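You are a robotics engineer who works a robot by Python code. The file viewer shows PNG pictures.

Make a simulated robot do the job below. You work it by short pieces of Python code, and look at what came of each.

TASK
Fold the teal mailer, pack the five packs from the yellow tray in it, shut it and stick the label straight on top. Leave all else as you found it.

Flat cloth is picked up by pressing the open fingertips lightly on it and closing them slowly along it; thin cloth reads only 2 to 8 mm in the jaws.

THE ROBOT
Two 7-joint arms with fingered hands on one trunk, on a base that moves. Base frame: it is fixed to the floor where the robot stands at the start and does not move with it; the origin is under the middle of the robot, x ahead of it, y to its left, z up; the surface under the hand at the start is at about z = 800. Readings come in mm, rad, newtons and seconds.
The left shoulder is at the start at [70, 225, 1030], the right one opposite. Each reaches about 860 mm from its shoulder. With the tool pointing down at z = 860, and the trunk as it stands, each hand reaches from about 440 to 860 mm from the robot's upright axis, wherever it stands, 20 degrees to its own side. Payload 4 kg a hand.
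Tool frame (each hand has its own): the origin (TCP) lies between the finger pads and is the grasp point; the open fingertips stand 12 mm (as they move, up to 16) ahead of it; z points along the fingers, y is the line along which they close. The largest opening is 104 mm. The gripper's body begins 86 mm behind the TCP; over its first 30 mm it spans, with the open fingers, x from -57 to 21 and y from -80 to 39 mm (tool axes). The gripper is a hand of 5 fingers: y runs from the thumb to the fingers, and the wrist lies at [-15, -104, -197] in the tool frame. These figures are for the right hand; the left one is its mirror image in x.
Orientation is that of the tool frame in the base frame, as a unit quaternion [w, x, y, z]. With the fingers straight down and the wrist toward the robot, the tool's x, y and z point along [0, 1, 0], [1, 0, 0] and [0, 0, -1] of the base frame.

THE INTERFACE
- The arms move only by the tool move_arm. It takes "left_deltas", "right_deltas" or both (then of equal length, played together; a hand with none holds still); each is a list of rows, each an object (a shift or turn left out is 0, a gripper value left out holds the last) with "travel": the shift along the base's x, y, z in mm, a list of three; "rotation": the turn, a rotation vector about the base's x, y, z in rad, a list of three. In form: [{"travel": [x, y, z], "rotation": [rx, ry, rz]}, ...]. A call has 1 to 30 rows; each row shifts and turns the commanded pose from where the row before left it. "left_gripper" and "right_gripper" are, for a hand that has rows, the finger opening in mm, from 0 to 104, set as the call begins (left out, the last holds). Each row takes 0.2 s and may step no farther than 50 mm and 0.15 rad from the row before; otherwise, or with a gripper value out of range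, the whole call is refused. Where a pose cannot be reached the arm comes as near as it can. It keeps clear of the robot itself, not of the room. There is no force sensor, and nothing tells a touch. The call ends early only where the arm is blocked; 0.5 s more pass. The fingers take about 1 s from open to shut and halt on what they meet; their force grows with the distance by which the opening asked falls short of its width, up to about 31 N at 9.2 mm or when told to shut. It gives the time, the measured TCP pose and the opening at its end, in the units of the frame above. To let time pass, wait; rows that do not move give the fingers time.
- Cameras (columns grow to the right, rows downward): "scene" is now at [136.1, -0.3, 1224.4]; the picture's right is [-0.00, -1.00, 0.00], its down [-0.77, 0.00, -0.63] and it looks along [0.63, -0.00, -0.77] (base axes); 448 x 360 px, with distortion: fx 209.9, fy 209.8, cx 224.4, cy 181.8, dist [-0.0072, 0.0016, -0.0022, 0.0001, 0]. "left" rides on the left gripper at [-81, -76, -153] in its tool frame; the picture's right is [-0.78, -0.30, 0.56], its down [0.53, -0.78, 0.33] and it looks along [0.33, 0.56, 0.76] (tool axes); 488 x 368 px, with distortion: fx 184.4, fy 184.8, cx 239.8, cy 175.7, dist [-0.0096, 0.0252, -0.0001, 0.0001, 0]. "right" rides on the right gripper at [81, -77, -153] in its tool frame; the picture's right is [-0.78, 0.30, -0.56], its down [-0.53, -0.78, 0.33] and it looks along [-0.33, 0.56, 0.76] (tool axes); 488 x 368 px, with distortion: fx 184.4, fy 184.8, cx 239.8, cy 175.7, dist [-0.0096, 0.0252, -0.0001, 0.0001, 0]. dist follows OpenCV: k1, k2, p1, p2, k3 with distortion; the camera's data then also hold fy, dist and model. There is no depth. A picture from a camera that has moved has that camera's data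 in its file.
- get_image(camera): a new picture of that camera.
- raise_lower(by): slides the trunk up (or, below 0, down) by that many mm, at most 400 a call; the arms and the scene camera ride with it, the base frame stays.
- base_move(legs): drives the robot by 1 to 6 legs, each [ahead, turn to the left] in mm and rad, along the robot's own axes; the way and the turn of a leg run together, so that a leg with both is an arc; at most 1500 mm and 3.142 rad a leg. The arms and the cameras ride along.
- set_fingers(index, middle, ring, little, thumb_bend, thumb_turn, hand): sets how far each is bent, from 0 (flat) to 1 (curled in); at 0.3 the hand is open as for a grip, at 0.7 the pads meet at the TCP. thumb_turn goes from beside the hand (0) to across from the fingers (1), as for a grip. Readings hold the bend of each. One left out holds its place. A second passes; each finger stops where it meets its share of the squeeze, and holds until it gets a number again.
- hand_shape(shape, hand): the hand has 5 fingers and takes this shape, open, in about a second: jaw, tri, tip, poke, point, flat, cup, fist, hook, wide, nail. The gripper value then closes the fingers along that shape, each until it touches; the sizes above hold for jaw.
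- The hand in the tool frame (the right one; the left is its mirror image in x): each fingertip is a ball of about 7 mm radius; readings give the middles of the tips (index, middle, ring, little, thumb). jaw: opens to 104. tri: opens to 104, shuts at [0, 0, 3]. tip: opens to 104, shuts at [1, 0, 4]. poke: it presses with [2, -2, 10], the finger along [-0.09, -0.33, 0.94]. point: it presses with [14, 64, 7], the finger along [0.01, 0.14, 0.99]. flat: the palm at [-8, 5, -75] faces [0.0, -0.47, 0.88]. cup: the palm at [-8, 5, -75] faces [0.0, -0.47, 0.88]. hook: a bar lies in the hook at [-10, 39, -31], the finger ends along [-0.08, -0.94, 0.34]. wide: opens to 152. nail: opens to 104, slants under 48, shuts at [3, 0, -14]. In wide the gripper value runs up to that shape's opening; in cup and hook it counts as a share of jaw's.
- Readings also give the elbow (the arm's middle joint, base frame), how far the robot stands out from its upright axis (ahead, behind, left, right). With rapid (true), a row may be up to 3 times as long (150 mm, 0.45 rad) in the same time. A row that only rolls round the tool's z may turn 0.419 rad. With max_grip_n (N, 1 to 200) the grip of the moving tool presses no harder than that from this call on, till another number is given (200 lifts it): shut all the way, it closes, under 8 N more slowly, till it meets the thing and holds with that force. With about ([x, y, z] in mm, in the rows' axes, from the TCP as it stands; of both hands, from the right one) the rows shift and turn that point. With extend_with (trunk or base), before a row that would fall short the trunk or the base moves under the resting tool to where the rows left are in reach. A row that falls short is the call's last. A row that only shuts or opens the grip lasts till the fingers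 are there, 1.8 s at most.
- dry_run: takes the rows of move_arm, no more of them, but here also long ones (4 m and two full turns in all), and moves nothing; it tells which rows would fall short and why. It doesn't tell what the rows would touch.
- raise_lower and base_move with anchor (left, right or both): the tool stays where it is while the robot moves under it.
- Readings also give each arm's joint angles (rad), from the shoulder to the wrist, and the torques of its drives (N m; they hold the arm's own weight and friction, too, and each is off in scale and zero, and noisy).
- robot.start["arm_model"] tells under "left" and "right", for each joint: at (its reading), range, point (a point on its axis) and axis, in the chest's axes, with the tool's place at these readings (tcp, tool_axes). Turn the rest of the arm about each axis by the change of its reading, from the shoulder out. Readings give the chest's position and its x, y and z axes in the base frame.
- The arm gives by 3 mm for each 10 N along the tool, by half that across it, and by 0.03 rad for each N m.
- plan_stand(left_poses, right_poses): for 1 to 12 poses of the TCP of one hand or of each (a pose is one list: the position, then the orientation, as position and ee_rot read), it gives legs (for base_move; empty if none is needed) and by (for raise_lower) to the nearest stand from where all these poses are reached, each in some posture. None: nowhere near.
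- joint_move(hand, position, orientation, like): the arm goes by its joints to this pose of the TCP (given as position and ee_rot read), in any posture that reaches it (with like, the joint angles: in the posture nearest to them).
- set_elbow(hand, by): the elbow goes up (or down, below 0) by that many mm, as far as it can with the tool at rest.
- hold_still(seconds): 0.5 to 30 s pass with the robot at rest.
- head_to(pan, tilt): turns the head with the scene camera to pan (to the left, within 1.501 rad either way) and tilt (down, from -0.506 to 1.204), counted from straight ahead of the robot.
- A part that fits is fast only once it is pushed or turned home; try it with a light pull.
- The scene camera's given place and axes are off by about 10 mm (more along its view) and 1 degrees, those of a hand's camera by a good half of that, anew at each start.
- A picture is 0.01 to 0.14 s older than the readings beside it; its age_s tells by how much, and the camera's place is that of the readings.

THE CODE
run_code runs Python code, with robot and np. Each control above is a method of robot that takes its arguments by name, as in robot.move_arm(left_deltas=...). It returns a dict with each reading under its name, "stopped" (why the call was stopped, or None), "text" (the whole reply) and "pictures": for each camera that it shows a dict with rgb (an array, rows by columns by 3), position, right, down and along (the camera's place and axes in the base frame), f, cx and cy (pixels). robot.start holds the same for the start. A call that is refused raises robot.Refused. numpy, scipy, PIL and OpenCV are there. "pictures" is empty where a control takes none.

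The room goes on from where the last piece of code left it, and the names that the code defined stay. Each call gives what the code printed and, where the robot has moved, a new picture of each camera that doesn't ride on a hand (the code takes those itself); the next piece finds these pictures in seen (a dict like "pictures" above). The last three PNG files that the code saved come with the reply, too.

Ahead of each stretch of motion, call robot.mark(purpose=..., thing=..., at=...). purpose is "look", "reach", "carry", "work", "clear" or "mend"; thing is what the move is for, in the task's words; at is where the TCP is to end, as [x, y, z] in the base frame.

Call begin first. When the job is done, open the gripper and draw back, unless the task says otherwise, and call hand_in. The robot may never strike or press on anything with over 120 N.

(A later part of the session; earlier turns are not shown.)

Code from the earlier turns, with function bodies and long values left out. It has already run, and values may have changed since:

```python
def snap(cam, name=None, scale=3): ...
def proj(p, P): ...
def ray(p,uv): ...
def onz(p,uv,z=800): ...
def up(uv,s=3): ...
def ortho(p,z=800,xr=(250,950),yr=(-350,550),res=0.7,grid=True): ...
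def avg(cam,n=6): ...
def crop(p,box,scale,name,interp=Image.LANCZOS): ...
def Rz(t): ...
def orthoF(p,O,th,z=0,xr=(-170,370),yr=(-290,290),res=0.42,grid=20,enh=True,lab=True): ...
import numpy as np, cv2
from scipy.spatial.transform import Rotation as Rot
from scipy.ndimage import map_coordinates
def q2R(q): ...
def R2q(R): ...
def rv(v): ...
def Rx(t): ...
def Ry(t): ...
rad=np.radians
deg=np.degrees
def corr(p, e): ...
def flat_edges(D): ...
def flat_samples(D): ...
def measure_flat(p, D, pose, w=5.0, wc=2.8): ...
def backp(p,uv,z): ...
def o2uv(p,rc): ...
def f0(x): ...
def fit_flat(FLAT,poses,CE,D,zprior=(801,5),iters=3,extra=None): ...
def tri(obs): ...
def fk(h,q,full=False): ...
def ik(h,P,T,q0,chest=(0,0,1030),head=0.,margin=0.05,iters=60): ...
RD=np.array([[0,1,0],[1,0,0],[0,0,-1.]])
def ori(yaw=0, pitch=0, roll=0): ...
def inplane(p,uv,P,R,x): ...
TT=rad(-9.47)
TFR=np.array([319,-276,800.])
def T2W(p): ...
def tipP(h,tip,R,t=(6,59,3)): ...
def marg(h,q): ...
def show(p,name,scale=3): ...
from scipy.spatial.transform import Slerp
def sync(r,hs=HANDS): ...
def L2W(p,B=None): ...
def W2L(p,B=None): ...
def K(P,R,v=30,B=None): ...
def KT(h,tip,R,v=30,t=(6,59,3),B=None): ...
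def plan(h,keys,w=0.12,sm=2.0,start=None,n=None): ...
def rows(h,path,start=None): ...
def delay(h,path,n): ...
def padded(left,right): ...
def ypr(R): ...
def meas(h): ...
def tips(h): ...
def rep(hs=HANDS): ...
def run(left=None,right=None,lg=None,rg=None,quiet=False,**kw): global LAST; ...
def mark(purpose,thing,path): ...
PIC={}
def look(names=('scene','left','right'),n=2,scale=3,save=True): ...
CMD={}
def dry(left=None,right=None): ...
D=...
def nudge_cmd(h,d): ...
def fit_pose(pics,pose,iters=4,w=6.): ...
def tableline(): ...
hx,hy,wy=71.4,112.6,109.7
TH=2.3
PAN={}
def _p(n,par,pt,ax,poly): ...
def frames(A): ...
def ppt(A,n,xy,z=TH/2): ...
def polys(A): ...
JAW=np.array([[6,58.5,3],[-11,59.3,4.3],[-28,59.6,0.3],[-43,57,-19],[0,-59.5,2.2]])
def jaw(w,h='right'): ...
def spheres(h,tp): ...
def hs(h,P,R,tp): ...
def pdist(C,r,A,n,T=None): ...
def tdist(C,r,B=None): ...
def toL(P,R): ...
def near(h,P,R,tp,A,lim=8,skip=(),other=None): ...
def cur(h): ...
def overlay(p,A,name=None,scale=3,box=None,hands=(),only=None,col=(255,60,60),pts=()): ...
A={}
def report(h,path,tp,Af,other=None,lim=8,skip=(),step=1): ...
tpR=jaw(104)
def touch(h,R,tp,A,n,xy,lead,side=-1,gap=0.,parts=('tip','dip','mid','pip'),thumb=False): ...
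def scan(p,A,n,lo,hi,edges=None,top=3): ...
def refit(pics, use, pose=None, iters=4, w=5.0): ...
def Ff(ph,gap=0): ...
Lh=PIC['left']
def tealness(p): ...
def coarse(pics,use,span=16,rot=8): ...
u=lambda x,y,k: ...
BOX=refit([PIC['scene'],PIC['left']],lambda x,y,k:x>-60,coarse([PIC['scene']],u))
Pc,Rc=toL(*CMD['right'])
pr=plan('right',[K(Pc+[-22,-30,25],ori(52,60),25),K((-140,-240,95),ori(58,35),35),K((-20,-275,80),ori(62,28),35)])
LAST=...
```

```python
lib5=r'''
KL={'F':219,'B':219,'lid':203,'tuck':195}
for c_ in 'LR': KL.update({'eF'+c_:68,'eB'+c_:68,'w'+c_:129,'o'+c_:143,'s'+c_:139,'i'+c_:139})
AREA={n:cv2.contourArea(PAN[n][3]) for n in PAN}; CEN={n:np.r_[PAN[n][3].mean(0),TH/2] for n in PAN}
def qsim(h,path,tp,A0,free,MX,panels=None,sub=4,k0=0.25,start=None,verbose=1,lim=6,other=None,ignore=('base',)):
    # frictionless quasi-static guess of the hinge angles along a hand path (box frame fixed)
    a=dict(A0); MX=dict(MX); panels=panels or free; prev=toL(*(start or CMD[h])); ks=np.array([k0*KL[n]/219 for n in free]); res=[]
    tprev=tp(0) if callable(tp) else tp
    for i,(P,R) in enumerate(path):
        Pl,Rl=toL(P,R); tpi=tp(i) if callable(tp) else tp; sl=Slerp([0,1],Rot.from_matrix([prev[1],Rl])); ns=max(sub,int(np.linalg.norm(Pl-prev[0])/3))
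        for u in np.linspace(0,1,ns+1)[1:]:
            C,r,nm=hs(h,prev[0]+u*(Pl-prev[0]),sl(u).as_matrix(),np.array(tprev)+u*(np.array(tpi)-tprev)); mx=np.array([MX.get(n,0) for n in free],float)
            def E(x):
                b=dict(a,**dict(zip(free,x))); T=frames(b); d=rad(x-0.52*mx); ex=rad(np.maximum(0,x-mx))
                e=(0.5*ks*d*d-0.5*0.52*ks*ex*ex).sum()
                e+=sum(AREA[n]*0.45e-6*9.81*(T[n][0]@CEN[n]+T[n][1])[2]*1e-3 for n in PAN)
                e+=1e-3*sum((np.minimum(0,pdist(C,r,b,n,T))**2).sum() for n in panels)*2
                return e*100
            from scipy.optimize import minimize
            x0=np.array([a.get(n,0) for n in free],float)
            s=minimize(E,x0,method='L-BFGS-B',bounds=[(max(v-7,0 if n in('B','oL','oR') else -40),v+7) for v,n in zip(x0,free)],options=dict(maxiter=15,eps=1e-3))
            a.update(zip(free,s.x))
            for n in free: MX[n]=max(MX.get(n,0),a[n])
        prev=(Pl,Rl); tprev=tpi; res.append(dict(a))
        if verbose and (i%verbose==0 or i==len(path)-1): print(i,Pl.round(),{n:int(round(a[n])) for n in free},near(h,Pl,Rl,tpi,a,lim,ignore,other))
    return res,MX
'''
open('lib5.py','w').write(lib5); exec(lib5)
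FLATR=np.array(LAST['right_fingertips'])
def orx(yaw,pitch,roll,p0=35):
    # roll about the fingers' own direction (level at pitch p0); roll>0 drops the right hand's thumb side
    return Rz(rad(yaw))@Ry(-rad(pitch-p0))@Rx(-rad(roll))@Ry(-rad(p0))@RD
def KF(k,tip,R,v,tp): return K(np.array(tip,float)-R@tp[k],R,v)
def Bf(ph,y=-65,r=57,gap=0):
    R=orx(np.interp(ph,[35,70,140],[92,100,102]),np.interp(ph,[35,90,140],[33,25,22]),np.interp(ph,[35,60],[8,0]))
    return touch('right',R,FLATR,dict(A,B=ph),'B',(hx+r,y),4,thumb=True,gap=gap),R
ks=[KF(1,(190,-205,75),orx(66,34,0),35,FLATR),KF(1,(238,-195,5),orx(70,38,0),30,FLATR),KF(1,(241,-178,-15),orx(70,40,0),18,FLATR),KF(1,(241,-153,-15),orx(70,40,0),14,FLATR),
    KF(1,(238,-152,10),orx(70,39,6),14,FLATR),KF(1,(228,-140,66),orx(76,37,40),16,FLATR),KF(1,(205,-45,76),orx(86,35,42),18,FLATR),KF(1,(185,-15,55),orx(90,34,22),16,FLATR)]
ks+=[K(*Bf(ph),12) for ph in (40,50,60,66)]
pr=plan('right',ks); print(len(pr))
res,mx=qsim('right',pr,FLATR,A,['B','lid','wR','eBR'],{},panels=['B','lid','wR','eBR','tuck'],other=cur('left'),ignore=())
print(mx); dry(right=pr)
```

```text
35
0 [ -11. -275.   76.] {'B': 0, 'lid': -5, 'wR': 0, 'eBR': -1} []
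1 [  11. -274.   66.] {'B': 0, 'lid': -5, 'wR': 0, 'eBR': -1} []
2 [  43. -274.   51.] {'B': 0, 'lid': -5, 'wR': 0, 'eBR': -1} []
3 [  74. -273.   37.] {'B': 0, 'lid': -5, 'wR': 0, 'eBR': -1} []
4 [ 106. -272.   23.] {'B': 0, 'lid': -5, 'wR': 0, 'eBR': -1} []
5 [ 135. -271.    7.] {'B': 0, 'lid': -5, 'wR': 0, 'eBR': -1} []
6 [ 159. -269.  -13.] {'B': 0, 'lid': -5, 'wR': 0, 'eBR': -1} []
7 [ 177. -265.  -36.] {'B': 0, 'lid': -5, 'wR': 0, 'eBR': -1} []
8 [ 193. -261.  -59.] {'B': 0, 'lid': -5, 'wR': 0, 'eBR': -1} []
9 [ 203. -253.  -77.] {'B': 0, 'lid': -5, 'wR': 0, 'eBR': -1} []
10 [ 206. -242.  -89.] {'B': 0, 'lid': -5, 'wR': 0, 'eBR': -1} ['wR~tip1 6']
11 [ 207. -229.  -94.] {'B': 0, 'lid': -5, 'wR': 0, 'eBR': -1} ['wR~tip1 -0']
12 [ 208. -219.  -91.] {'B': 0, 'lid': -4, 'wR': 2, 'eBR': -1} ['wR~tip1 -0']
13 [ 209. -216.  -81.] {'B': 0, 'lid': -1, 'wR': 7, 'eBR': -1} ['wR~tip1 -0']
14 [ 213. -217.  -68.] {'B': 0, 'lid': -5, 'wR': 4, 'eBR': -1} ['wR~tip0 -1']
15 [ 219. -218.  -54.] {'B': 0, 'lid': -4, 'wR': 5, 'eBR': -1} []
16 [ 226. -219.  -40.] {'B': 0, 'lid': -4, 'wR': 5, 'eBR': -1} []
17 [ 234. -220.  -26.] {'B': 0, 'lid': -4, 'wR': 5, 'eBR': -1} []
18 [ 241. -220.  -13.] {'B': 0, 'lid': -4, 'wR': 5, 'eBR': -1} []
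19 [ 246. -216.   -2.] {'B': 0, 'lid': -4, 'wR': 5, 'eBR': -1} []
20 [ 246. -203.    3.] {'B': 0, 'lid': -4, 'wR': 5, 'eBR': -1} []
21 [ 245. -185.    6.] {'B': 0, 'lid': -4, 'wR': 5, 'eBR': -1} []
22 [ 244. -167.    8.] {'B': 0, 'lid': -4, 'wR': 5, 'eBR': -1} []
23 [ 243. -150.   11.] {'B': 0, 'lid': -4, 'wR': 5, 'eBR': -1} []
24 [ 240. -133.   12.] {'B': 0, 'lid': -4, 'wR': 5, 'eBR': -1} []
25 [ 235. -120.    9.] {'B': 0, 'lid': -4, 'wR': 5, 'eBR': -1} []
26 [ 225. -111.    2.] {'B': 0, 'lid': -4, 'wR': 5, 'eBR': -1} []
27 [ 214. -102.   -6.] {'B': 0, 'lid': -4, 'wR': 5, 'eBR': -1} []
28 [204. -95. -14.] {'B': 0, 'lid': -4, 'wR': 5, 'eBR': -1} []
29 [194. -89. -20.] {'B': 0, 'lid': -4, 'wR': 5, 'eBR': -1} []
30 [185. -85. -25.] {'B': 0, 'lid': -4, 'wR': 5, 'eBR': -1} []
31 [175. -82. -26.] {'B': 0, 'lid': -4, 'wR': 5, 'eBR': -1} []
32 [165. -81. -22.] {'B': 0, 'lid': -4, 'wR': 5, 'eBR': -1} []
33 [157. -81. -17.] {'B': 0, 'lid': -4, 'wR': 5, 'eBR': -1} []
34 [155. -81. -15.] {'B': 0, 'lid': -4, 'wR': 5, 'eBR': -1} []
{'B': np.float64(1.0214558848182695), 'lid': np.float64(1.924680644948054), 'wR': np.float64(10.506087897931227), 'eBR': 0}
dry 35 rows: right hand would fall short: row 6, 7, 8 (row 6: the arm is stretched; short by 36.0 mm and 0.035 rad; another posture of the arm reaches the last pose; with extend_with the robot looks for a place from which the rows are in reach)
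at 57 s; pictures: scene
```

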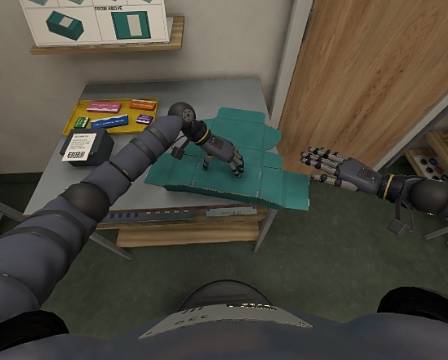

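```python
LAST=robot.raise_lower(by=-75,anchor='both'); rep(); print(LAST['chest position'])
lib5=r'''
from scipy.optimize import minimize
KL={'F':219,'B':219,'lid':203,'tuck':195}
for c_ in 'LR': KL.update({'eF'+c_:68,'eB'+c_:68,'w'+c_:129,'o'+c_:143,'s'+c_:139,'i'+c_:139})
AREA={n:cv2.contourArea(PAN[n][3]) for n in PAN}; CEN={n:np.r_[PAN[n][3].mean(0),TH/2] for n in PAN}
def qsim(h,path,tp,A0,free,MX,panels=None,k0=0.25,start=None,verbose=1,lim=6,other=None,ignore=('base',),lo={},hi={}):
    # frictionless quasi-static guess of the hinge angles along a hand path (box frame fixed)
    a=dict(A0); MX=dict(MX); panels=panels or free; prev=toL(*(start or CMD[h])); ks=np.array([k0*KL[n]/219 for n in free]); res=[]
    tprev=tp(0) if callable(tp) else tp
    def grav(x):
        T=frames(dict(a,**dict(zip(free,x)))); return sum(AREA[n]*0.45e-6*9.81*(T[n][0]@CEN[n]+T[n][1])[2]*1e-3 for n in PAN)
    for i,(P,R) in enumerate(path):
        Pl,Rl=toL(P,R); tpi=tp(i) if callable(tp) else tp; sl=Slerp([0,1],Rot.from_matrix([prev[1],Rl])); ns=max(4,int(np.linalg.norm(Pl-prev[0])/2.5))
        for u in np.linspace(0,1,ns+1)[1:]:
            C,r,nm=hs(h,prev[0]+u*(Pl-prev[0]),sl(u).as_matrix(),np.array(tprev)+u*(np.array(tpi)-tprev))
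            for rep_ in range(2):
                mx=np.array([MX.get(n,0) for n in free],float); x0=np.array([a.get(n,0) for n in free],float)
                def dist(x):
                    b=dict(a,**dict(zip(free,x))); T=frames(b); return np.concatenate([pdist(C,r,b,n,T) for n in panels])
                d0=dist(x0); act=d0<12; I=np.eye(len(free))*0.02; g0=grav(x0)
                J=np.array([(dist(x0+e)-d0)[act]/0.02 for e in I]).T if act.any() else None; G=np.array([(grav(x0+e)-g0)/0.02 for e in I])
                def E(x):
                    d=rad(x-0.52*mx); ex=rad(np.maximum(0,x-mx)); e=(0.5*ks*d*d-0.26*ks*ex*ex).sum()+G@(x-x0); g=rad(ks*d-0.52*ks*ex)+G
                    if J is not None:
                        v=np.minimum(0,d0[act]+J@(x-x0)); e+=0.01*v@v; g=g+0.02*J.T@v
                    return e*1e3,g*1e3
                s=minimize(E,x0,jac=True,method='L-BFGS-B',bounds=[(max(v-3,min(v,lo.get(n,0))),min(v+3,max(v,hi.get(n,180)))) for v,n in zip(x0,free)],options=dict(maxiter=200))
                a.update(zip(free,s.x))
                if np.abs(s.x-x0).max()<0.3: break
            for n in free: MX[n]=max(MX.get(n,0),float(a[n]))
        prev=(Pl,Rl); tprev=tpi; res.append(dict(a))
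        if verbose and (i%verbose==0 or i==len(path)-1): print(i,Pl.round(),{n:int(round(a[n])) for n in free},near(h,Pl,Rl,tpi,a,lim,ignore,other))
    return res,{k:round(v) for k,v in MX.items()}
'''
open('lib5.py','w').write(lib5); exec(lib5)
ks=[KF(1,(190,-205,75),orx(64,33,0),35,FLATR),KF(1,(238,-200,5),orx(66,35,0),30,FLATR),KF(1,(241,-182,-17),orx(66,37,0),18,FLATR),KF(1,(242,-154,-17),orx(66,37,0),14,FLATR),
    KF(1,(240,-153,10),orx(68,37,6),14,FLATR),KF(1,(228,-140,66),orx(76,36,40),16,FLATR),KF(1,(205,-45,76),orx(86,35,42),18,FLATR),KF(1,(185,-15,55),orx(90,34,22),16,FLATR)]
ks+=[K(*Bf(ph),12) for ph in (40,50,60,66)]
pr=plan('right',ks); print(len(pr))
res,mx=qsim('right',pr,FLATR,A,['B','lid','wR','eBR'],{},panels=['B','lid','wR','eBR','tuck'],other=cur('left'),ignore=())
print(mx); dry(right=pr)
```

```text
t 59.0 stopped: None
  left at [19.8 20.  12. ] ypr [-92.2   1.2   0.3] err [-0.8 -2.   3.2] rot [-0.013 -0.004 -0.002] w 95.9
    q [0.956, 0.248, -0.913, 1.309, 1.435, -1.471, -1.052] tq [18.99, 0.31, 4.52, 3.15, -0.45, -0.01, -0.05] elbow [-230.  270.  146.]
  right at [ -18.9 -274.4   81.5] ypr [62.1 28.1 -0.1] err [1.1 0.6 1.5] rot [ 0.001 -0.003  0.002] w 96.1
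    q [0.162, 1.787, -0.756, 2.176, 0.377, 0.291, 0.89] tq [5.48, 11.53, 3.38, 0.08, 0.42, 0.55, -0.08] elbow [-284. -615.  385.]
[-50.5, 4.4, 1124.4]
35
0 [ -11. -275.   76.] {'B': 0, 'lid': 0, 'wR': 0, 'eBR': 0} []
1 [  12. -274.   66.] {'B': 0, 'lid': 0, 'wR': 0, 'eBR': 0} []
2 [  44. -273.   51.] {'B': 0, 'lid': 0, 'wR': 0, 'eBR': 0} []
3 [  75. -273.   37.] {'B': 0, 'lid': 0, 'wR': 0, 'eBR': 0} []
4 [ 107. -272.   22.] {'B': 0, 'lid': 0, 'wR': 0, 'eBR': 0} []
5 [ 136. -271.    6.] {'B': 0, 'lid': 0, 'wR': 0, 'eBR': 0} []
6 [ 159. -269.  -15.] {'B': 0, 'lid': 0, 'wR': 0, 'eBR': 0} []
7 [ 177. -268.  -39.] {'B': 0, 'lid': 0, 'wR': 0, 'eBR': 0} []
8 [ 191. -264.  -61.] {'B': 0, 'lid': 0, 'wR': 0, 'eBR': 0} []
9 [ 199. -256.  -79.] {'B': 0, 'lid': 0, 'wR': 0, 'eBR': 0} []
10 [ 201. -244.  -89.] {'B': 0, 'lid': 0, 'wR': 0, 'eBR': 0} []
11 [ 202. -231.  -93.] {'B': 0, 'lid': 0, 'wR': 0, 'eBR': 0} []
12 [ 203. -221.  -89.] {'B': 0, 'lid': 0, 'wR': 0, 'eBR': 0} ['wR~dip0 4']
13 [ 206. -218.  -80.] {'B': 0, 'lid': 0, 'wR': 5, 'eBR': 0} ['wR~dip0 -0']
14 [ 211. -220.  -66.] {'B': 2, 'lid': 2, 'wR': 11, 'eBR': 0} ['wR~tip1 -0']
15 [ 217. -221.  -53.] {'B': 5, 'lid': 4, 'wR': 12, 'eBR': 0} ['wR~tip1 -0']
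16 [ 225. -221.  -39.] {'B': 8, 'lid': 6, 'wR': 12, 'eBR': 0} ['wR~tip1 -0']
17 [ 232. -221.  -26.] {'B': 11, 'lid': 8, 'wR': 13, 'eBR': 0} ['wR~tip1 -0']
18 [ 240. -222.  -12.] {'B': 13, 'lid': 10, 'wR': 14, 'eBR': 0} ['wR~tip1 -0']
19 [ 245. -217.   -2.] {'B': 14, 'lid': 12, 'wR': 18, 'eBR': 0} ['wR~dip2 -0']
20 [ 246. -205.    4.] {'B': 17, 'lid': 13, 'wR': 17, 'eBR': 0} ['wR~dip2 -0']
21 [ 245. -187.    6.] {'B': 19, 'lid': 14, 'wR': 18, 'eBR': 0} ['lid~tip1 0', 'wR~pip2 -0']
22 [ 244. -169.    9.] {'B': 22, 'lid': 15, 'wR': 17, 'eBR': 0} ['lid~dip1 1', 'wR~pip2 -0']
23 [ 243. -152.   11.] {'B': 27, 'lid': 14, 'wR': 14, 'eBR': 0} ['lid~mid0 3', 'wR~pip0 -0']
24 [ 241. -135.   12.] {'B': 30, 'lid': 14, 'wR': 10, 'eBR': 0} ['lid~pip0 -0', 'wR~pip0 -0']
25 [ 235. -121.   10.] {'B': 31, 'lid': 14, 'wR': 10, 'eBR': 0} ['lid~pip0 -0', 'wR~ph0 4']
26 [ 226. -111.    3.] {'B': 32, 'lid': 14, 'wR': 10, 'eBR': 0} ['lid~pip0 -0', 'wR~ph0 4']
27 [ 215. -103.   -6.] {'B': 33, 'lid': 13, 'wR': 10, 'eBR': 0} ['B~tip4 5', 'lid~pip0 -0', 'wR~ph0 5']
28 [205. -95. -13.] {'B': 34, 'lid': 12, 'wR': 10, 'eBR': 0} ['B~tip4 3', 'lid~pip0 -0', 'wR~palm 5']
29 [195. -89. -20.] {'B': 35, 'lid': 11, 'wR': 10, 'eBR': 0} ['B~tip4 -0', 'lid~pip0 -0', 'wR~palm 5']
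30 [185. -85. -25.] {'B': 38, 'lid': 4, 'wR': 10, 'eBR': 0} ['B~tip4 -0', 'lid~pip0 3']
31 [175. -82. -26.] {'B': 45, 'lid': 5, 'wR': 10, 'eBR': 0} ['B~tip4 -0']
32 [165. -81. -22.] {'B': 55, 'lid': 5, 'wR': 10, 'eBR': 0} ['B~tip4 -0']
33 [157. -81. -17.] {'B': 63, 'lid': 6, 'wR': 10, 'eBR': 0} ['B~tip4 -0']
34 [155. -81. -15.] {'B': 66, 'lid': 6, 'wR': 10, 'eBR': 0} ['B~tip4 -0']
{'B': 66, 'lid': 16, 'wR': 19, 'eBR': 0}
dry 35 rows: every row is in reach
at 60 s; pictures: scene
```

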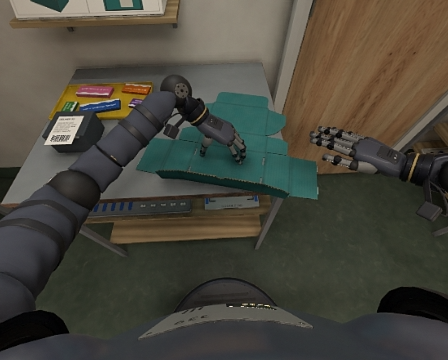

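```python
look(('scene','left'),save=False); BOX=refit([PIC['scene'],PIC['left']],lambda x,y,k:x>-60)
ks=[KF(1,(190,-205,75),orx(64,33,0),35,FLATR),KF(1,(238,-200,5),orx(66,35,0),30,FLATR),KF(1,(241,-182,-17),orx(66,37,0),18,FLATR),KF(1,(242,-153,-17),orx(66,37,0),14,FLATR),
    KF(1,(240,-152,10),orx(68,37,6),14,FLATR),KF(1,(228,-138,66),orx(76,36,40),16,FLATR)]
pr=plan('right',ks); report('right',pr[:13],FLATR,A,None,8)
mark("work","teal mailer, back wall and lid",pr)
run(right=pr); look()
```

```text
n [149, 40] rms 0.28 shift [0.2 0.1 0. ] turn 0.07
12 [ 203. -220.  -89.] ['wR~dip0 4']
t 64.5 stopped: None
  right at [ 248.  -220.1    1.7] ypr [ 74.9  36.2 -39.9] err [ 0.4  0.2 -0. ] rot [-0.     0.002 -0.005] w 96.1
    q [0.635, 0.707, -0.51, 1.04, -0.949, 0.874, 0.937] tq [17.67, 6.92, 3.44, 5.45, 1.32, -0.02, 0.14] elbow [-158. -460.  125.]
at 66 s; pictures: scene, scene.png, left.png, right.png
```

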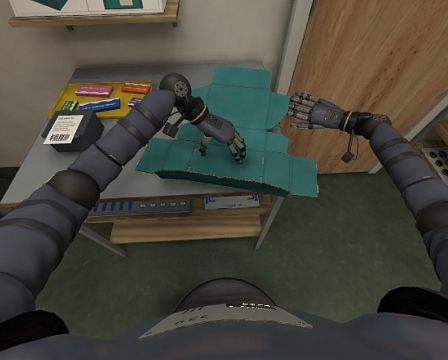

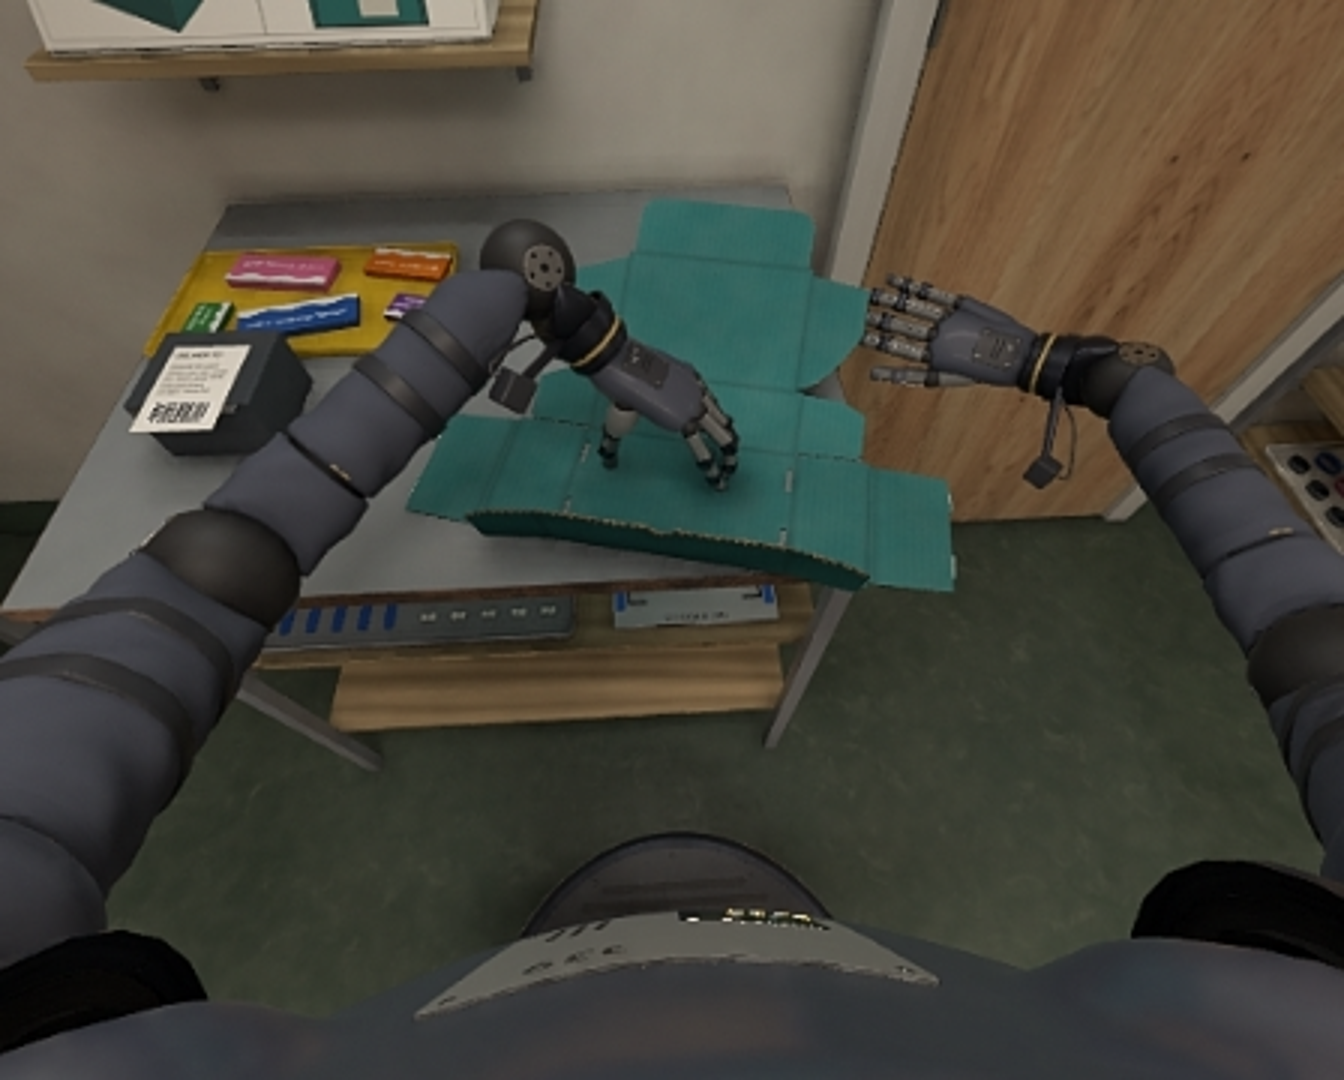

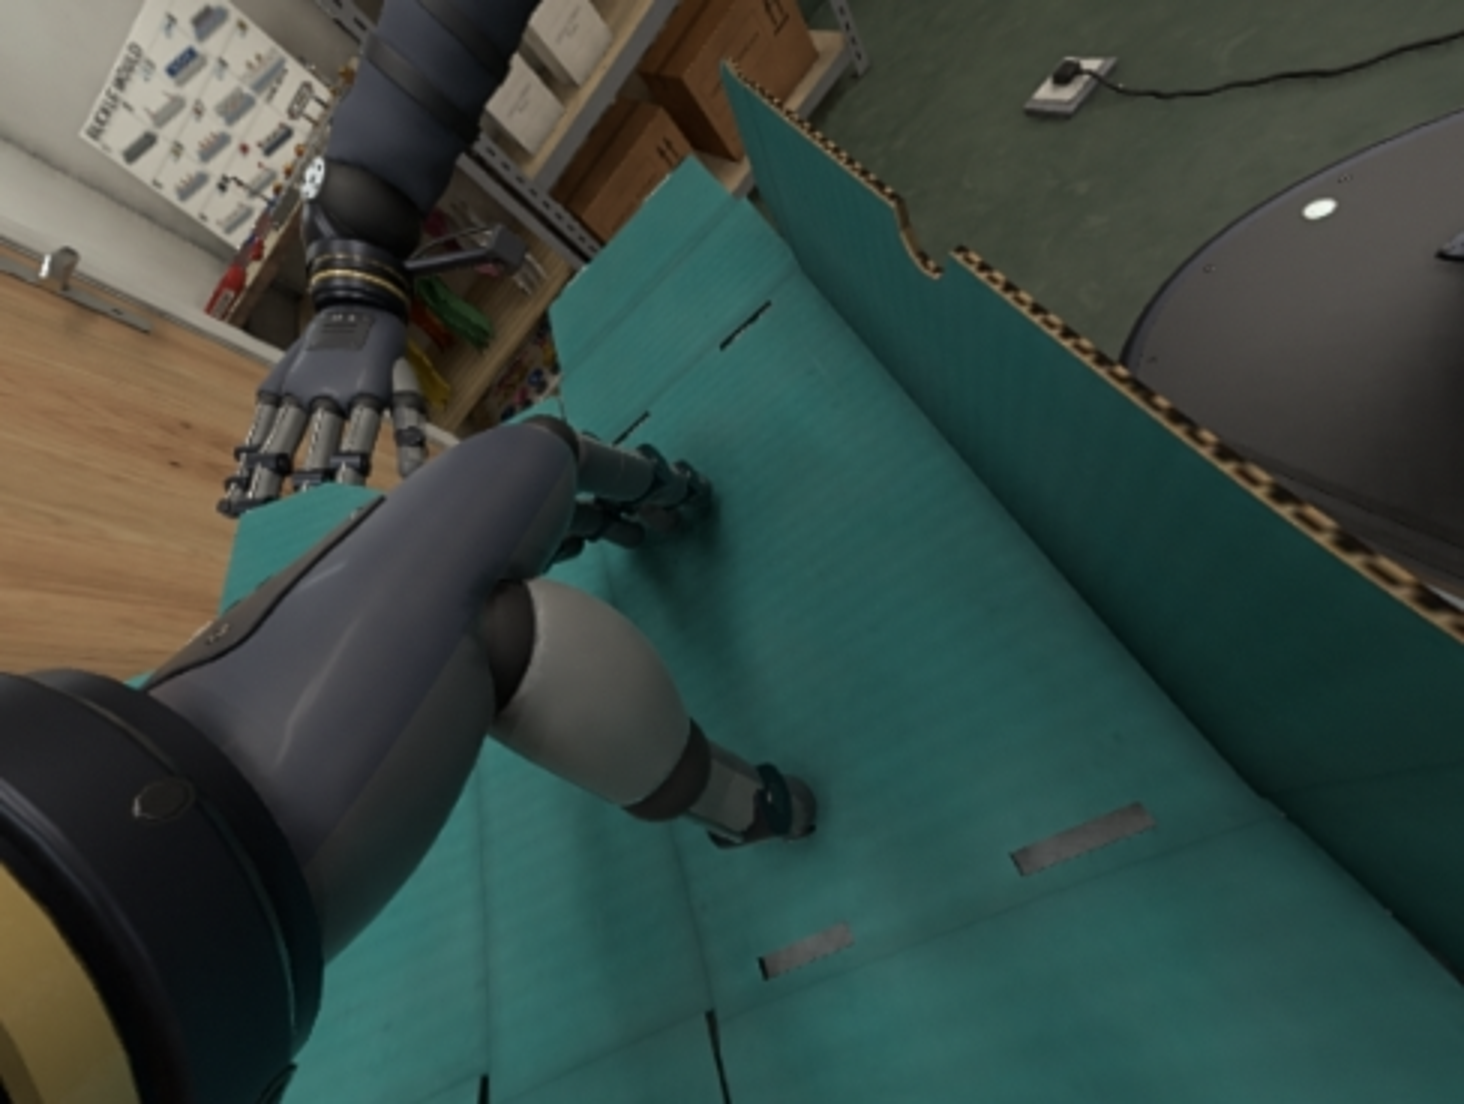

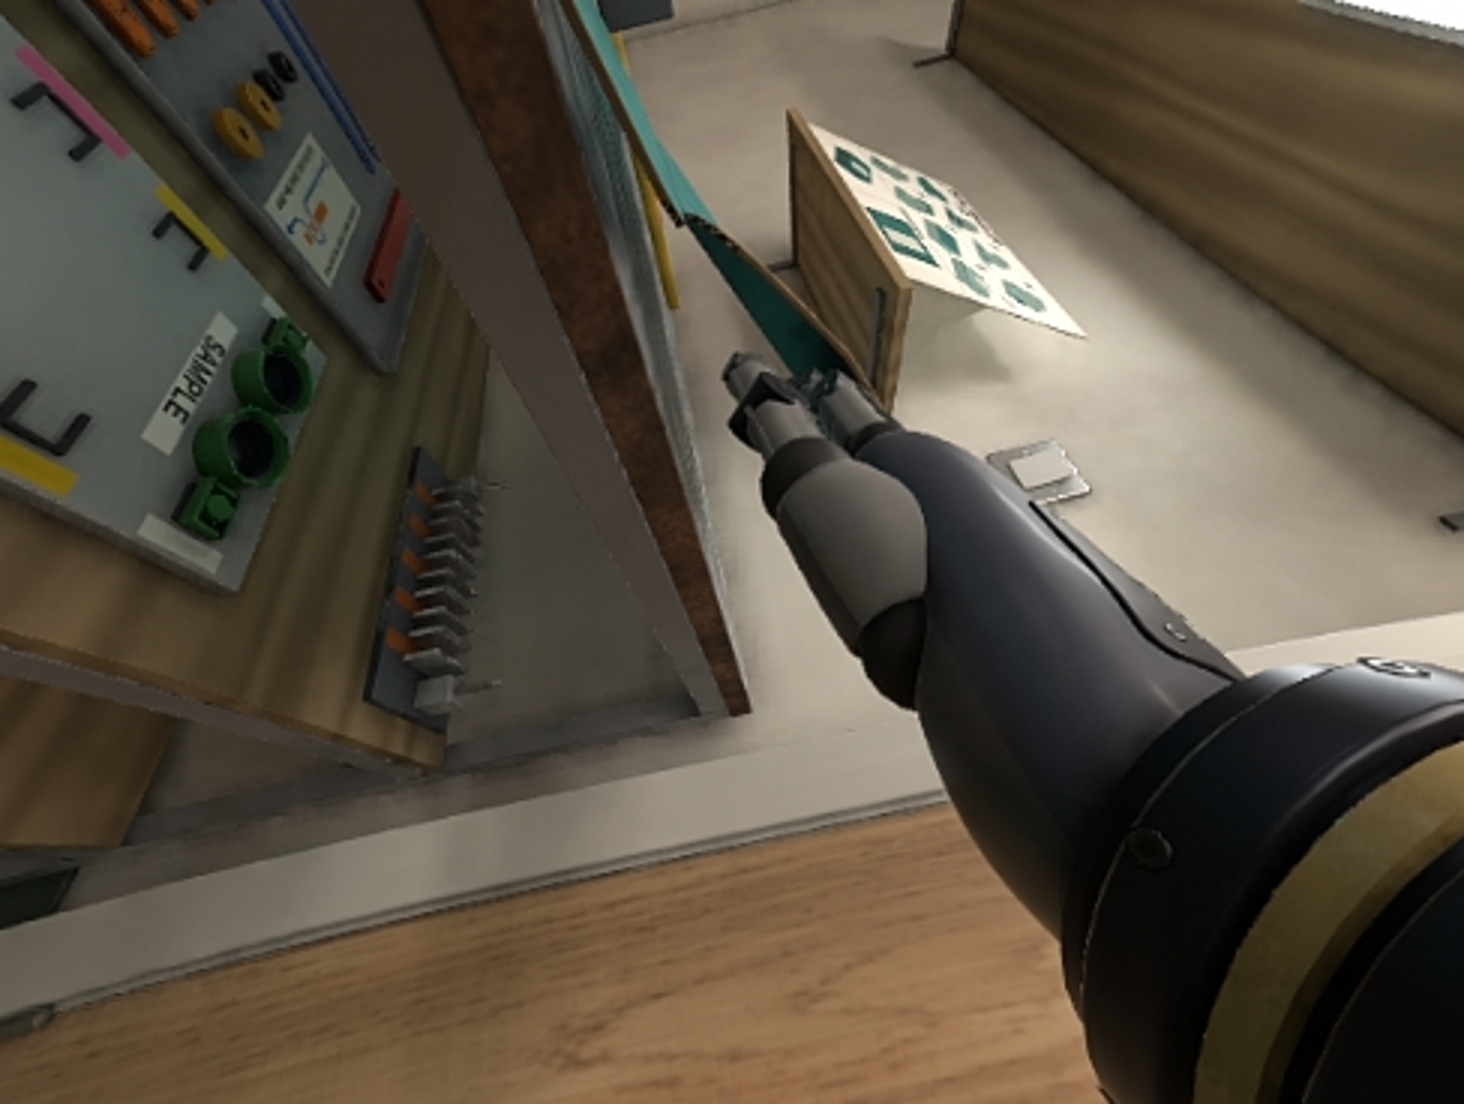

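```python
def Bf(ph,y=-62,r=60,gap=0):
    R=orx(np.interp(ph,[35,70,140],[92,100,102]),np.interp(ph,[35,90,140],[33,25,22]),np.interp(ph,[35,60],[8,0]))
    return touch('right',R,FLATR,dict(A,B=ph),'B',(hx+r,y),4,thumb=True,gap=gap),R
for ph in (66,72,78): print(ph,near('left',*toL(*meas('left')),LAST['left_fingertips'],dict(A,B=ph,lid=8),15,('base',)))
ks=[KF(1,(205,-45,76),orx(86,35,42),18,FLATR),KF(1,(187,-14,56),orx(90,34,22),16,FLATR)]+[K(*Bf(ph),12) for ph in (40,50,60,72)]
pr=plan('right',ks)
if dry(right=pr):
    mark("work","teal mailer, back wall",pr)
    run(right=pr); look()
    overlay(PIC['scene'],dict(A,B=70,lid=6,wR=10),'scene',5,(120,20,400,230)); overlay(PIC['right'],dict(A,B=70,lid=6,wR=10),'right')
```

```text
66 ['B~tip3 14', 'TABLE~tip4 1']
72 ['B~tip3 11', 'TABLE~tip4 1']
78 ['B~tip3 8', 'lid~palm 9', 'wL~wrist 13', 'TABLE~tip4 1']
dry 17 rows: every row is in reach
t 71.9 stopped: None
  right at [152.4 -77.7 -10.1] ypr [100.1  27.2   0.5] err [ 1.5  0.4 -0.9] rot [-0.009  0.007  0.   ] w 0.1
    q [0.974, 0.463, -0.88, 0.782, -1.07, 1.299, 1.573] tq [22.02, 1.27, 3.04, 4.96, 1.67, 0.57, 0.13] elbow [ -87. -364.  167.]
at 72 s; pictures: scene, left.png, scene.png, right.png
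```

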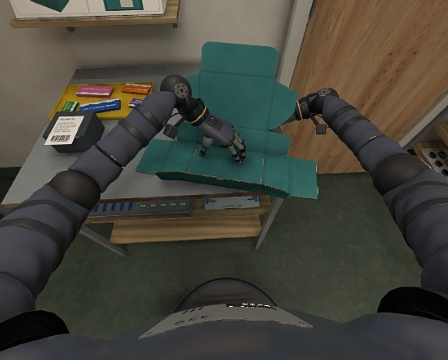

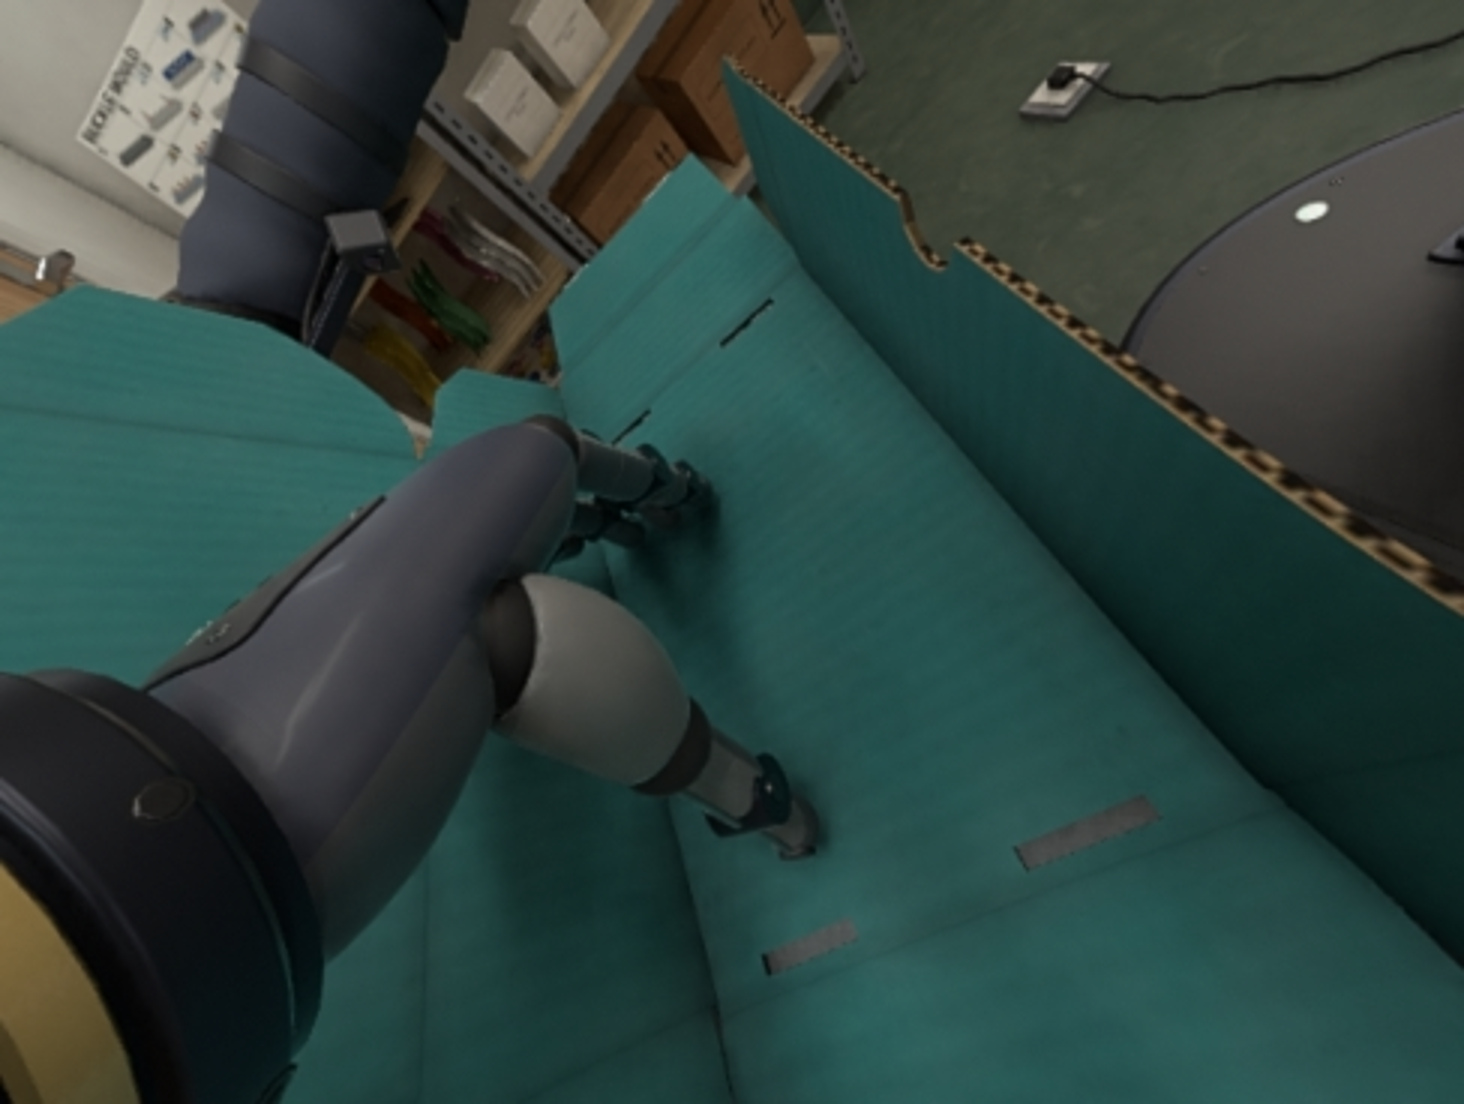

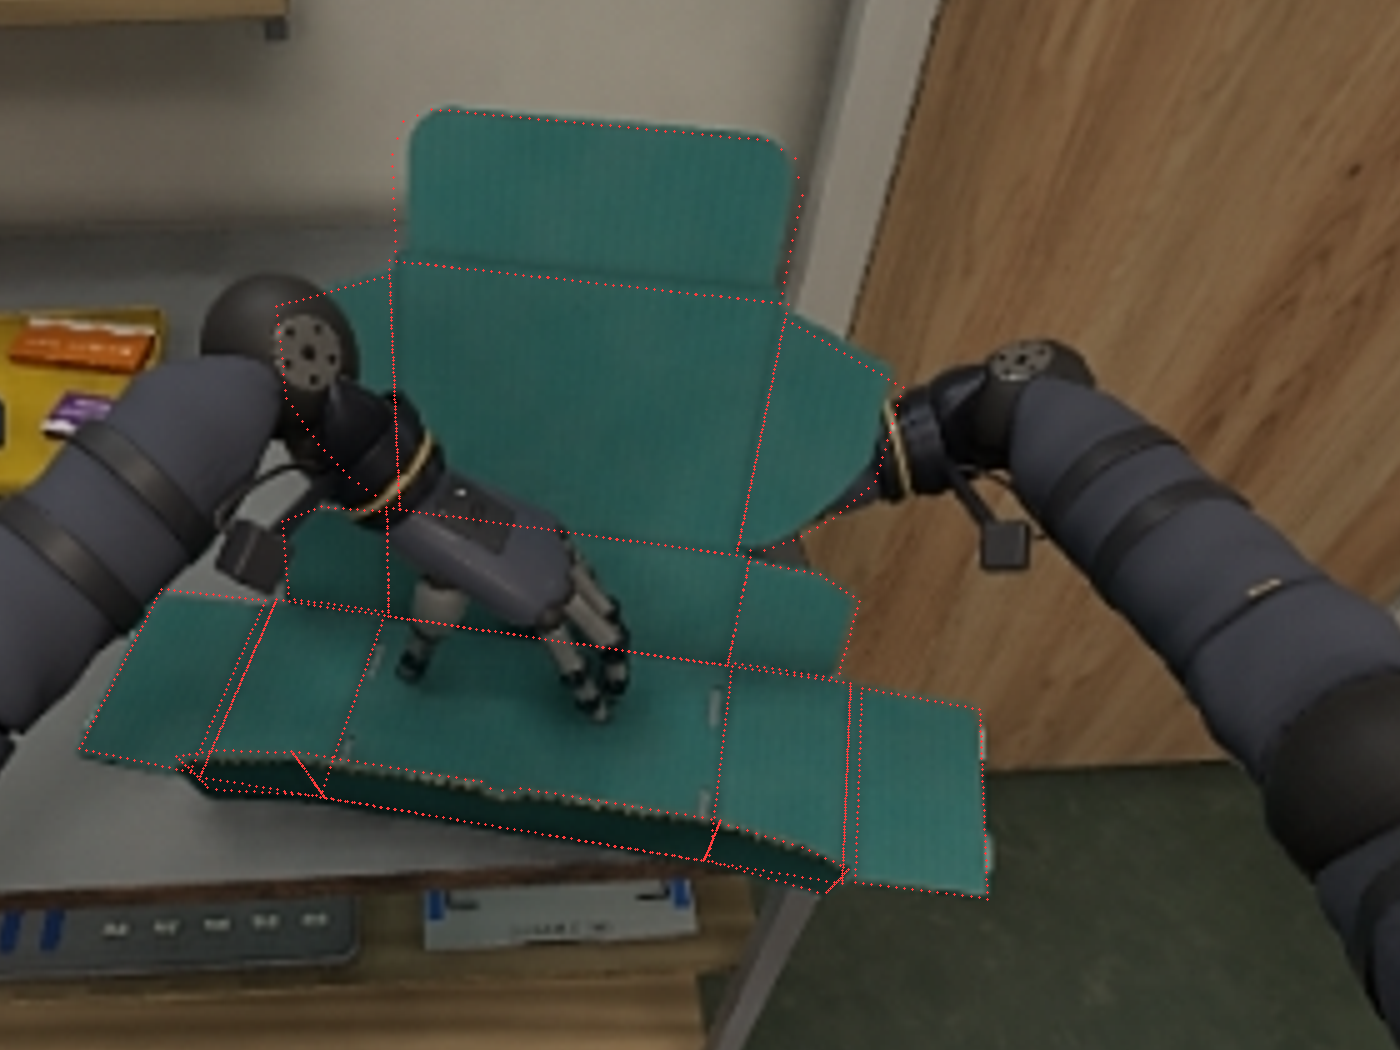

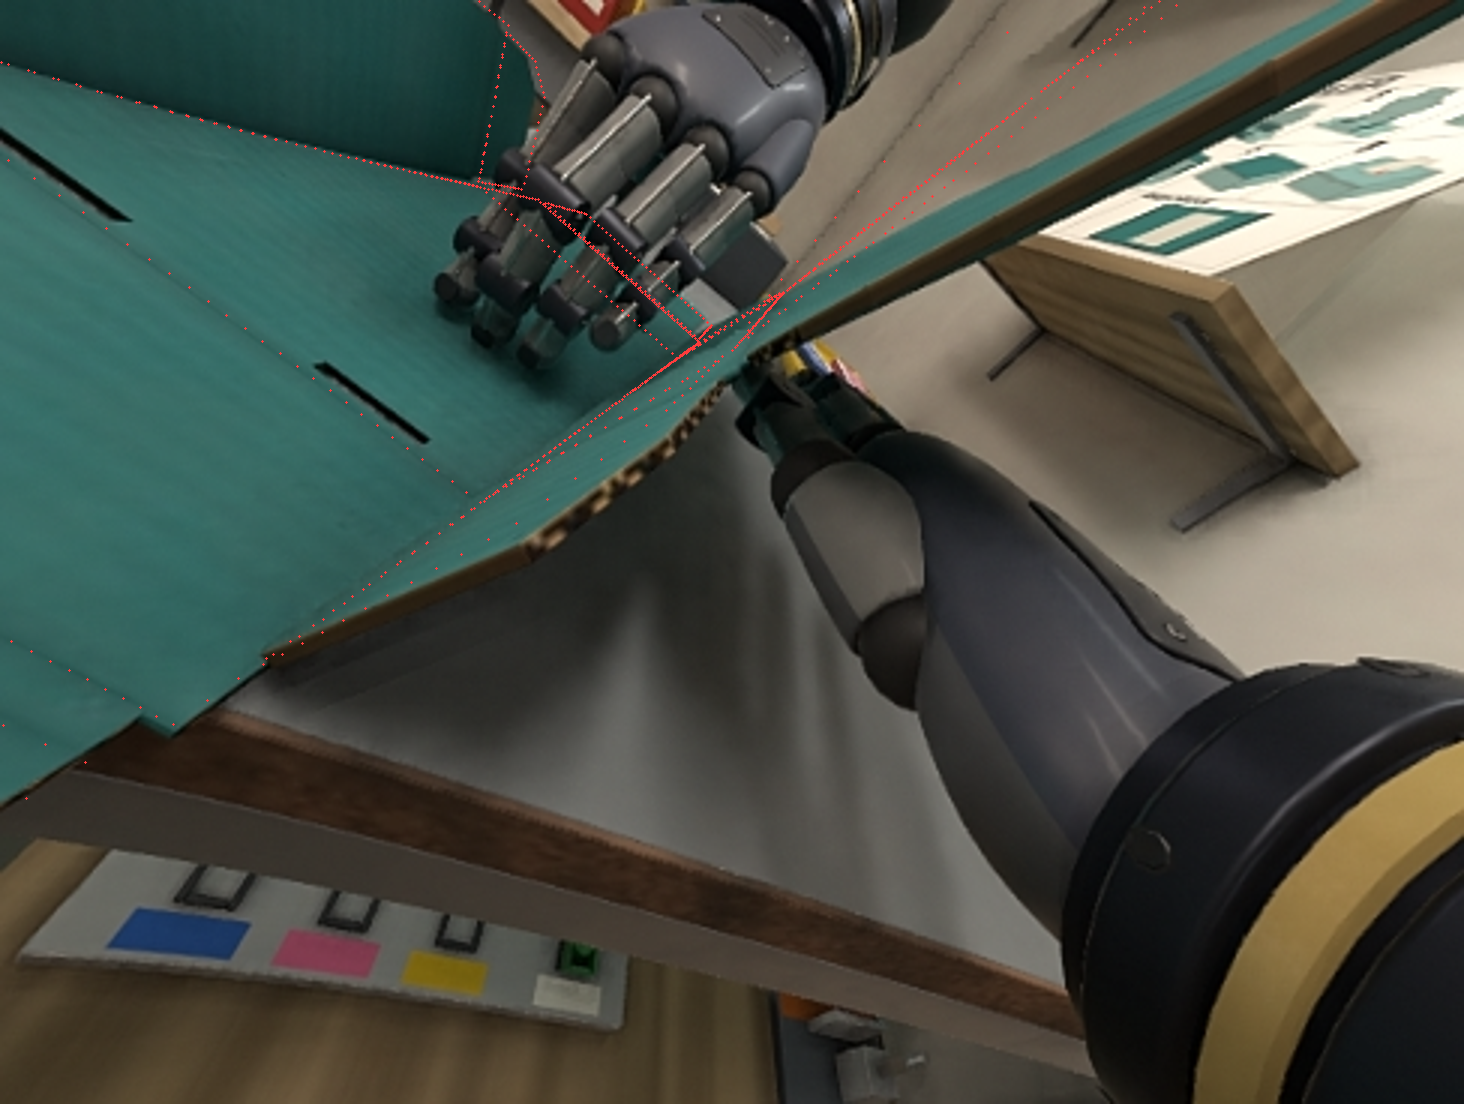

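```python
print(LAST['right_fingertips'],LAST['right_bend'],tips('right')[4])
free_=[([1.129,0.852,-0.469,2.176,1.094,-2.009,0.838],[14.2,2.75,3.0,-0.7,-0.16,0.36,-0.02]),
([0.393,1.641,-1.496,1.988,0.616,0.883,0.197],[3.8,12.5,2.2,2.25,0.37,1.04,-0.02]),
([0.152,0.581,-1.508,1.532,0.988,1.22,-0.66],[4.98,2.5,0.72,6.31,-0.33,0.65,0.0]),
([0.115,0.656,-1.417,1.688,1.07,1.077,-0.742],[4.15,3.33,0.91,6.39,-0.23,0.62,-0.1]),
([0.087,0.674,-1.368,1.728,1.079,1.019,-0.752],[4.81,3.44,0.97,6.68,-0.2,0.63,-0.05]),
([0.065,1.59,-0.773,2.053,0.312,0.283,0.775],[7.1,12.05,3.55,1.5,0.39,0.57,0.04]),
([0.162,1.787,-0.756,2.176,0.377,0.291,0.89],[5.48,11.53,3.38,0.08,0.42,0.55,-0.08]),
([0.635,0.707,-0.51,1.04,-0.949,0.874,0.937],[17.67,6.92,3.44,5.45,1.32,-0.02,0.14])]
def gphi(h,q):
    p,R,ax,pt=fk(h,q,True); g=np.array([0,0,9.81e-3]); cols=[]
    for X,upto in (((pt[1]+pt[3])/2,3),(pt[3],3),((pt[3]+pt[5])/2,5),(pt[5],5),(pt[6],7),(p,7)):
        c=np.array([ax[i]@np.cross(X-pt[i],g) for i in range(7)]); c[upto:]=0; cols.append(c)
    return np.array(cols).T
W_=np.array([.4,.4,.3,.3,.1,.1,.08])
Am=np.vstack([gphi('right',q)/W_[:,None] for q,t in free_]); bm=np.concatenate([np.array(t)/W_ for q,t in free_])
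GM=np.linalg.lstsq(np.vstack([Am,0.2*np.eye(6)]),np.r_[bm,np.zeros(6)],rcond=None)[0]; print(GM)
for q,t in free_: print((np.array(t)-gphi('right',q)@GM).round(2))
def force(h,q,t,tip):
    p,R,ax,pt=fk(h,q,True); X=p+R@np.array(tip); J=np.cross(ax,X-pt)*1e-3; res=np.array(t)-gphi(h,q)@GM
    Fv=np.linalg.lstsq(J/W_[:,None],res/W_,rcond=None)[0]; return (np.array(LAST['chest axes']).T@Fv)@Rz(BOX[3])
print('hand pushes with (box axes)')
print('front 108',force('right',[0.236,0.803,-1.426,1.897,1.346,0.801,-0.862],[8.21,5.23,2.75,5.19,-0.07,1.25,0.12],JAW[2]))
print('front 135',force('right',[0.175,0.808,-1.283,2.073,1.969,0.723,-1.424],[5.69,4.74,2.62,4.54,-0.11,0.88,0.13],JAW[2]))
print('front 146',force('right',[0.127,0.813,-1.22,2.007,1.857,0.698,-1.312],[1.99,6.71,1.18,-1.82,1.61,0.25,0.29],JAW[2]))
print('now',force('right',LAST['right_joint angles'],LAST['right_joint torques'],FLATR[4]))
```

```text
[[11.4, 97.1, -24.8], [-10.9, 102.4, -15.0], [-32.1, 97.9, -23.8], [-54.4, 73.5, -34.6], [39.3, 57.8, -47.7]] [0.0, 0.01, 0.0, 0.01, 0.33, 0.0] [109.137 -55.315  59.076]
[ 0.883  0.004  4.82  -2.041  1.661  0.004]
[ 1.81 -0.52 -1.77 -0.41 -0.12 -0.   -0.02]
[ 0.6   0.12 -1.35  0.07  0.02  0.16 -0.02]
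[ 1.17 -0.08 -1.04  1.04  0.07 -0.02 -0.  ]
[ 0.43 -0.03 -1.05  0.77  0.19 -0.02 -0.1 ]
[ 1.23 -0.13 -1.02  0.96  0.21 -0.01 -0.05]
[ 1.53 -0.72 -2.04 -0.41 -0.13 -0.02  0.04]
[ 0.18 -0.97 -2.24 -0.78 -0.15  0.03 -0.08]
[ 2.96 -0.82 -1.78  0.98  0.29  0.05  0.14]
hand pushes with (box axes)
front 108 [ 2.657 -0.541  0.646]
front 135 [ 2.072 -1.37  -1.568]
front 146 [  6.31    0.89  -13.536]
now [-2.741  1.221  2.544]
at 72 s; pictures: none, as the robot has not moved
```

```python
tpL=jaw(6,'left')
for yaw,pit,x in ((-25,10,-33),(-25,10,-42),(-20,15,-38),(-10,12,-40)):
    PL2=(np.array([x,-42,9.5]),ori(yaw,pit)); print(yaw,pit,x)
    for b in (125,132,138): print('  ',b,near('left',*PL2,tpL,dict(A,B=b,lid=3),12,('base',),hs('right',*Bf(b+10),FLATR)))
PL2=(np.array([-38,-42,8.8]),ori(-20,12)); Pc,Rc=toL(*CMD['left'])
pl=plan('left',[K(Pc+[0,0,14],Rc,10),K((-5,-5,30),ori(-60,4),25),K(PL2[0]+[0,0,16],PL2[1],25),K(*PL2,7)],sm=1.5)
for i,(P,R) in enumerate(pl): print(i,toL(P,R)[0].round(),near('left',*toL(P,R),jaw(max(6,104-20*i),'left'),dict(A,B=36),10,('base',)))
dry(pl)
```

```text
-25 10 -33
   125 ['F~thenar -0', 'lid~palm -2', 'TABLE~tip4 -3', 'HAND pip1~tip4 21']
   132 ['F~thenar -0', 'B~pip3 7', 'lid~palm -17', 'tuck~wrist -14', 'TABLE~tip4 -3', 'HAND pip1~tip4 15']
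   138 ['F~thenar -0', 'B~pip2 1', 'lid~cuff -23', 'tuck~wrist -36', 'TABLE~tip4 -3', 'HAND pip1~tip4 11']
-25 10 -42
   125 ['F~thenar -9', 'lid~palm 5', 'TABLE~tip4 -3', 'HAND pip1~tip4 29']
   132 ['F~thenar -9', 'lid~palm -11', 'tuck~wrist -6', 'TABLE~tip4 -3', 'HAND pip1~tip4 23']
   138 ['F~thenar -9', 'B~pip2 9', 'lid~palm -18', 'tuck~wrist -28', 'TABLE~tip4 -3', 'HAND pip1~tip4 19']
-20 15 -38
   125 ['F~thenar -11', 'lid~mcp3 10', 'TABLE~tip4 -4', 'HAND pip1~tip4 29']
   132 ['F~thenar -11', 'lid~palm -6', 'TABLE~tip4 -4', 'HAND pip1~tip4 23']
   138 ['F~thenar -11', 'B~pip2 9', 'lid~palm -16', 'tuck~wrist -13', 'TABLE~tip4 -4', 'HAND pip1~tip4 20']
-10 12 -40
   125 ['F~thenar -12', 'TABLE~tip4 -3', 'HAND pip1~tip4 32']
   132 ['F~thenar -12', 'lid~palm -3', 'TABLE~tip4 -3', 'HAND pip1~tip4 27']
   138 ['F~thenar -12', 'lid~palm -18', 'tuck~cuff -12', 'TABLE~tip4 -3', 'HAND pip1~tip4 23']
0 [20. 22. 12.] ['TABLE~tip1 2']
1 [20. 21. 20.] ['TABLE~tip1 9']
2 [16. 17. 24.] []
3 [11. 12. 26.] []
4 [ 5.  6. 27.] []
5 [-0.  0. 29.] []
6 [-5. -6. 30.] []
7 [-11. -12.  29.] []
8 [-16. -18.  28.] []
9 [-22. -24.  27.] []
10 [-27. -30.  26.] []
11 [-33. -36.  26.] ['F~thenar 4']
12 [-37. -41.  23.] ['F~thenar -3']
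13 [-38. -42.  17.] ['F~thenar -6', 'TABLE~tip4 5']
14 [-38. -42.  11.] ['F~thenar -8', 'TABLE~tip4 -1']
15 [-38. -42.   9.] ['F~thenar -9', 'TABLE~tip4 -4']
dry 16 rows: every row is in reach
at 72 s; pictures: scene
```

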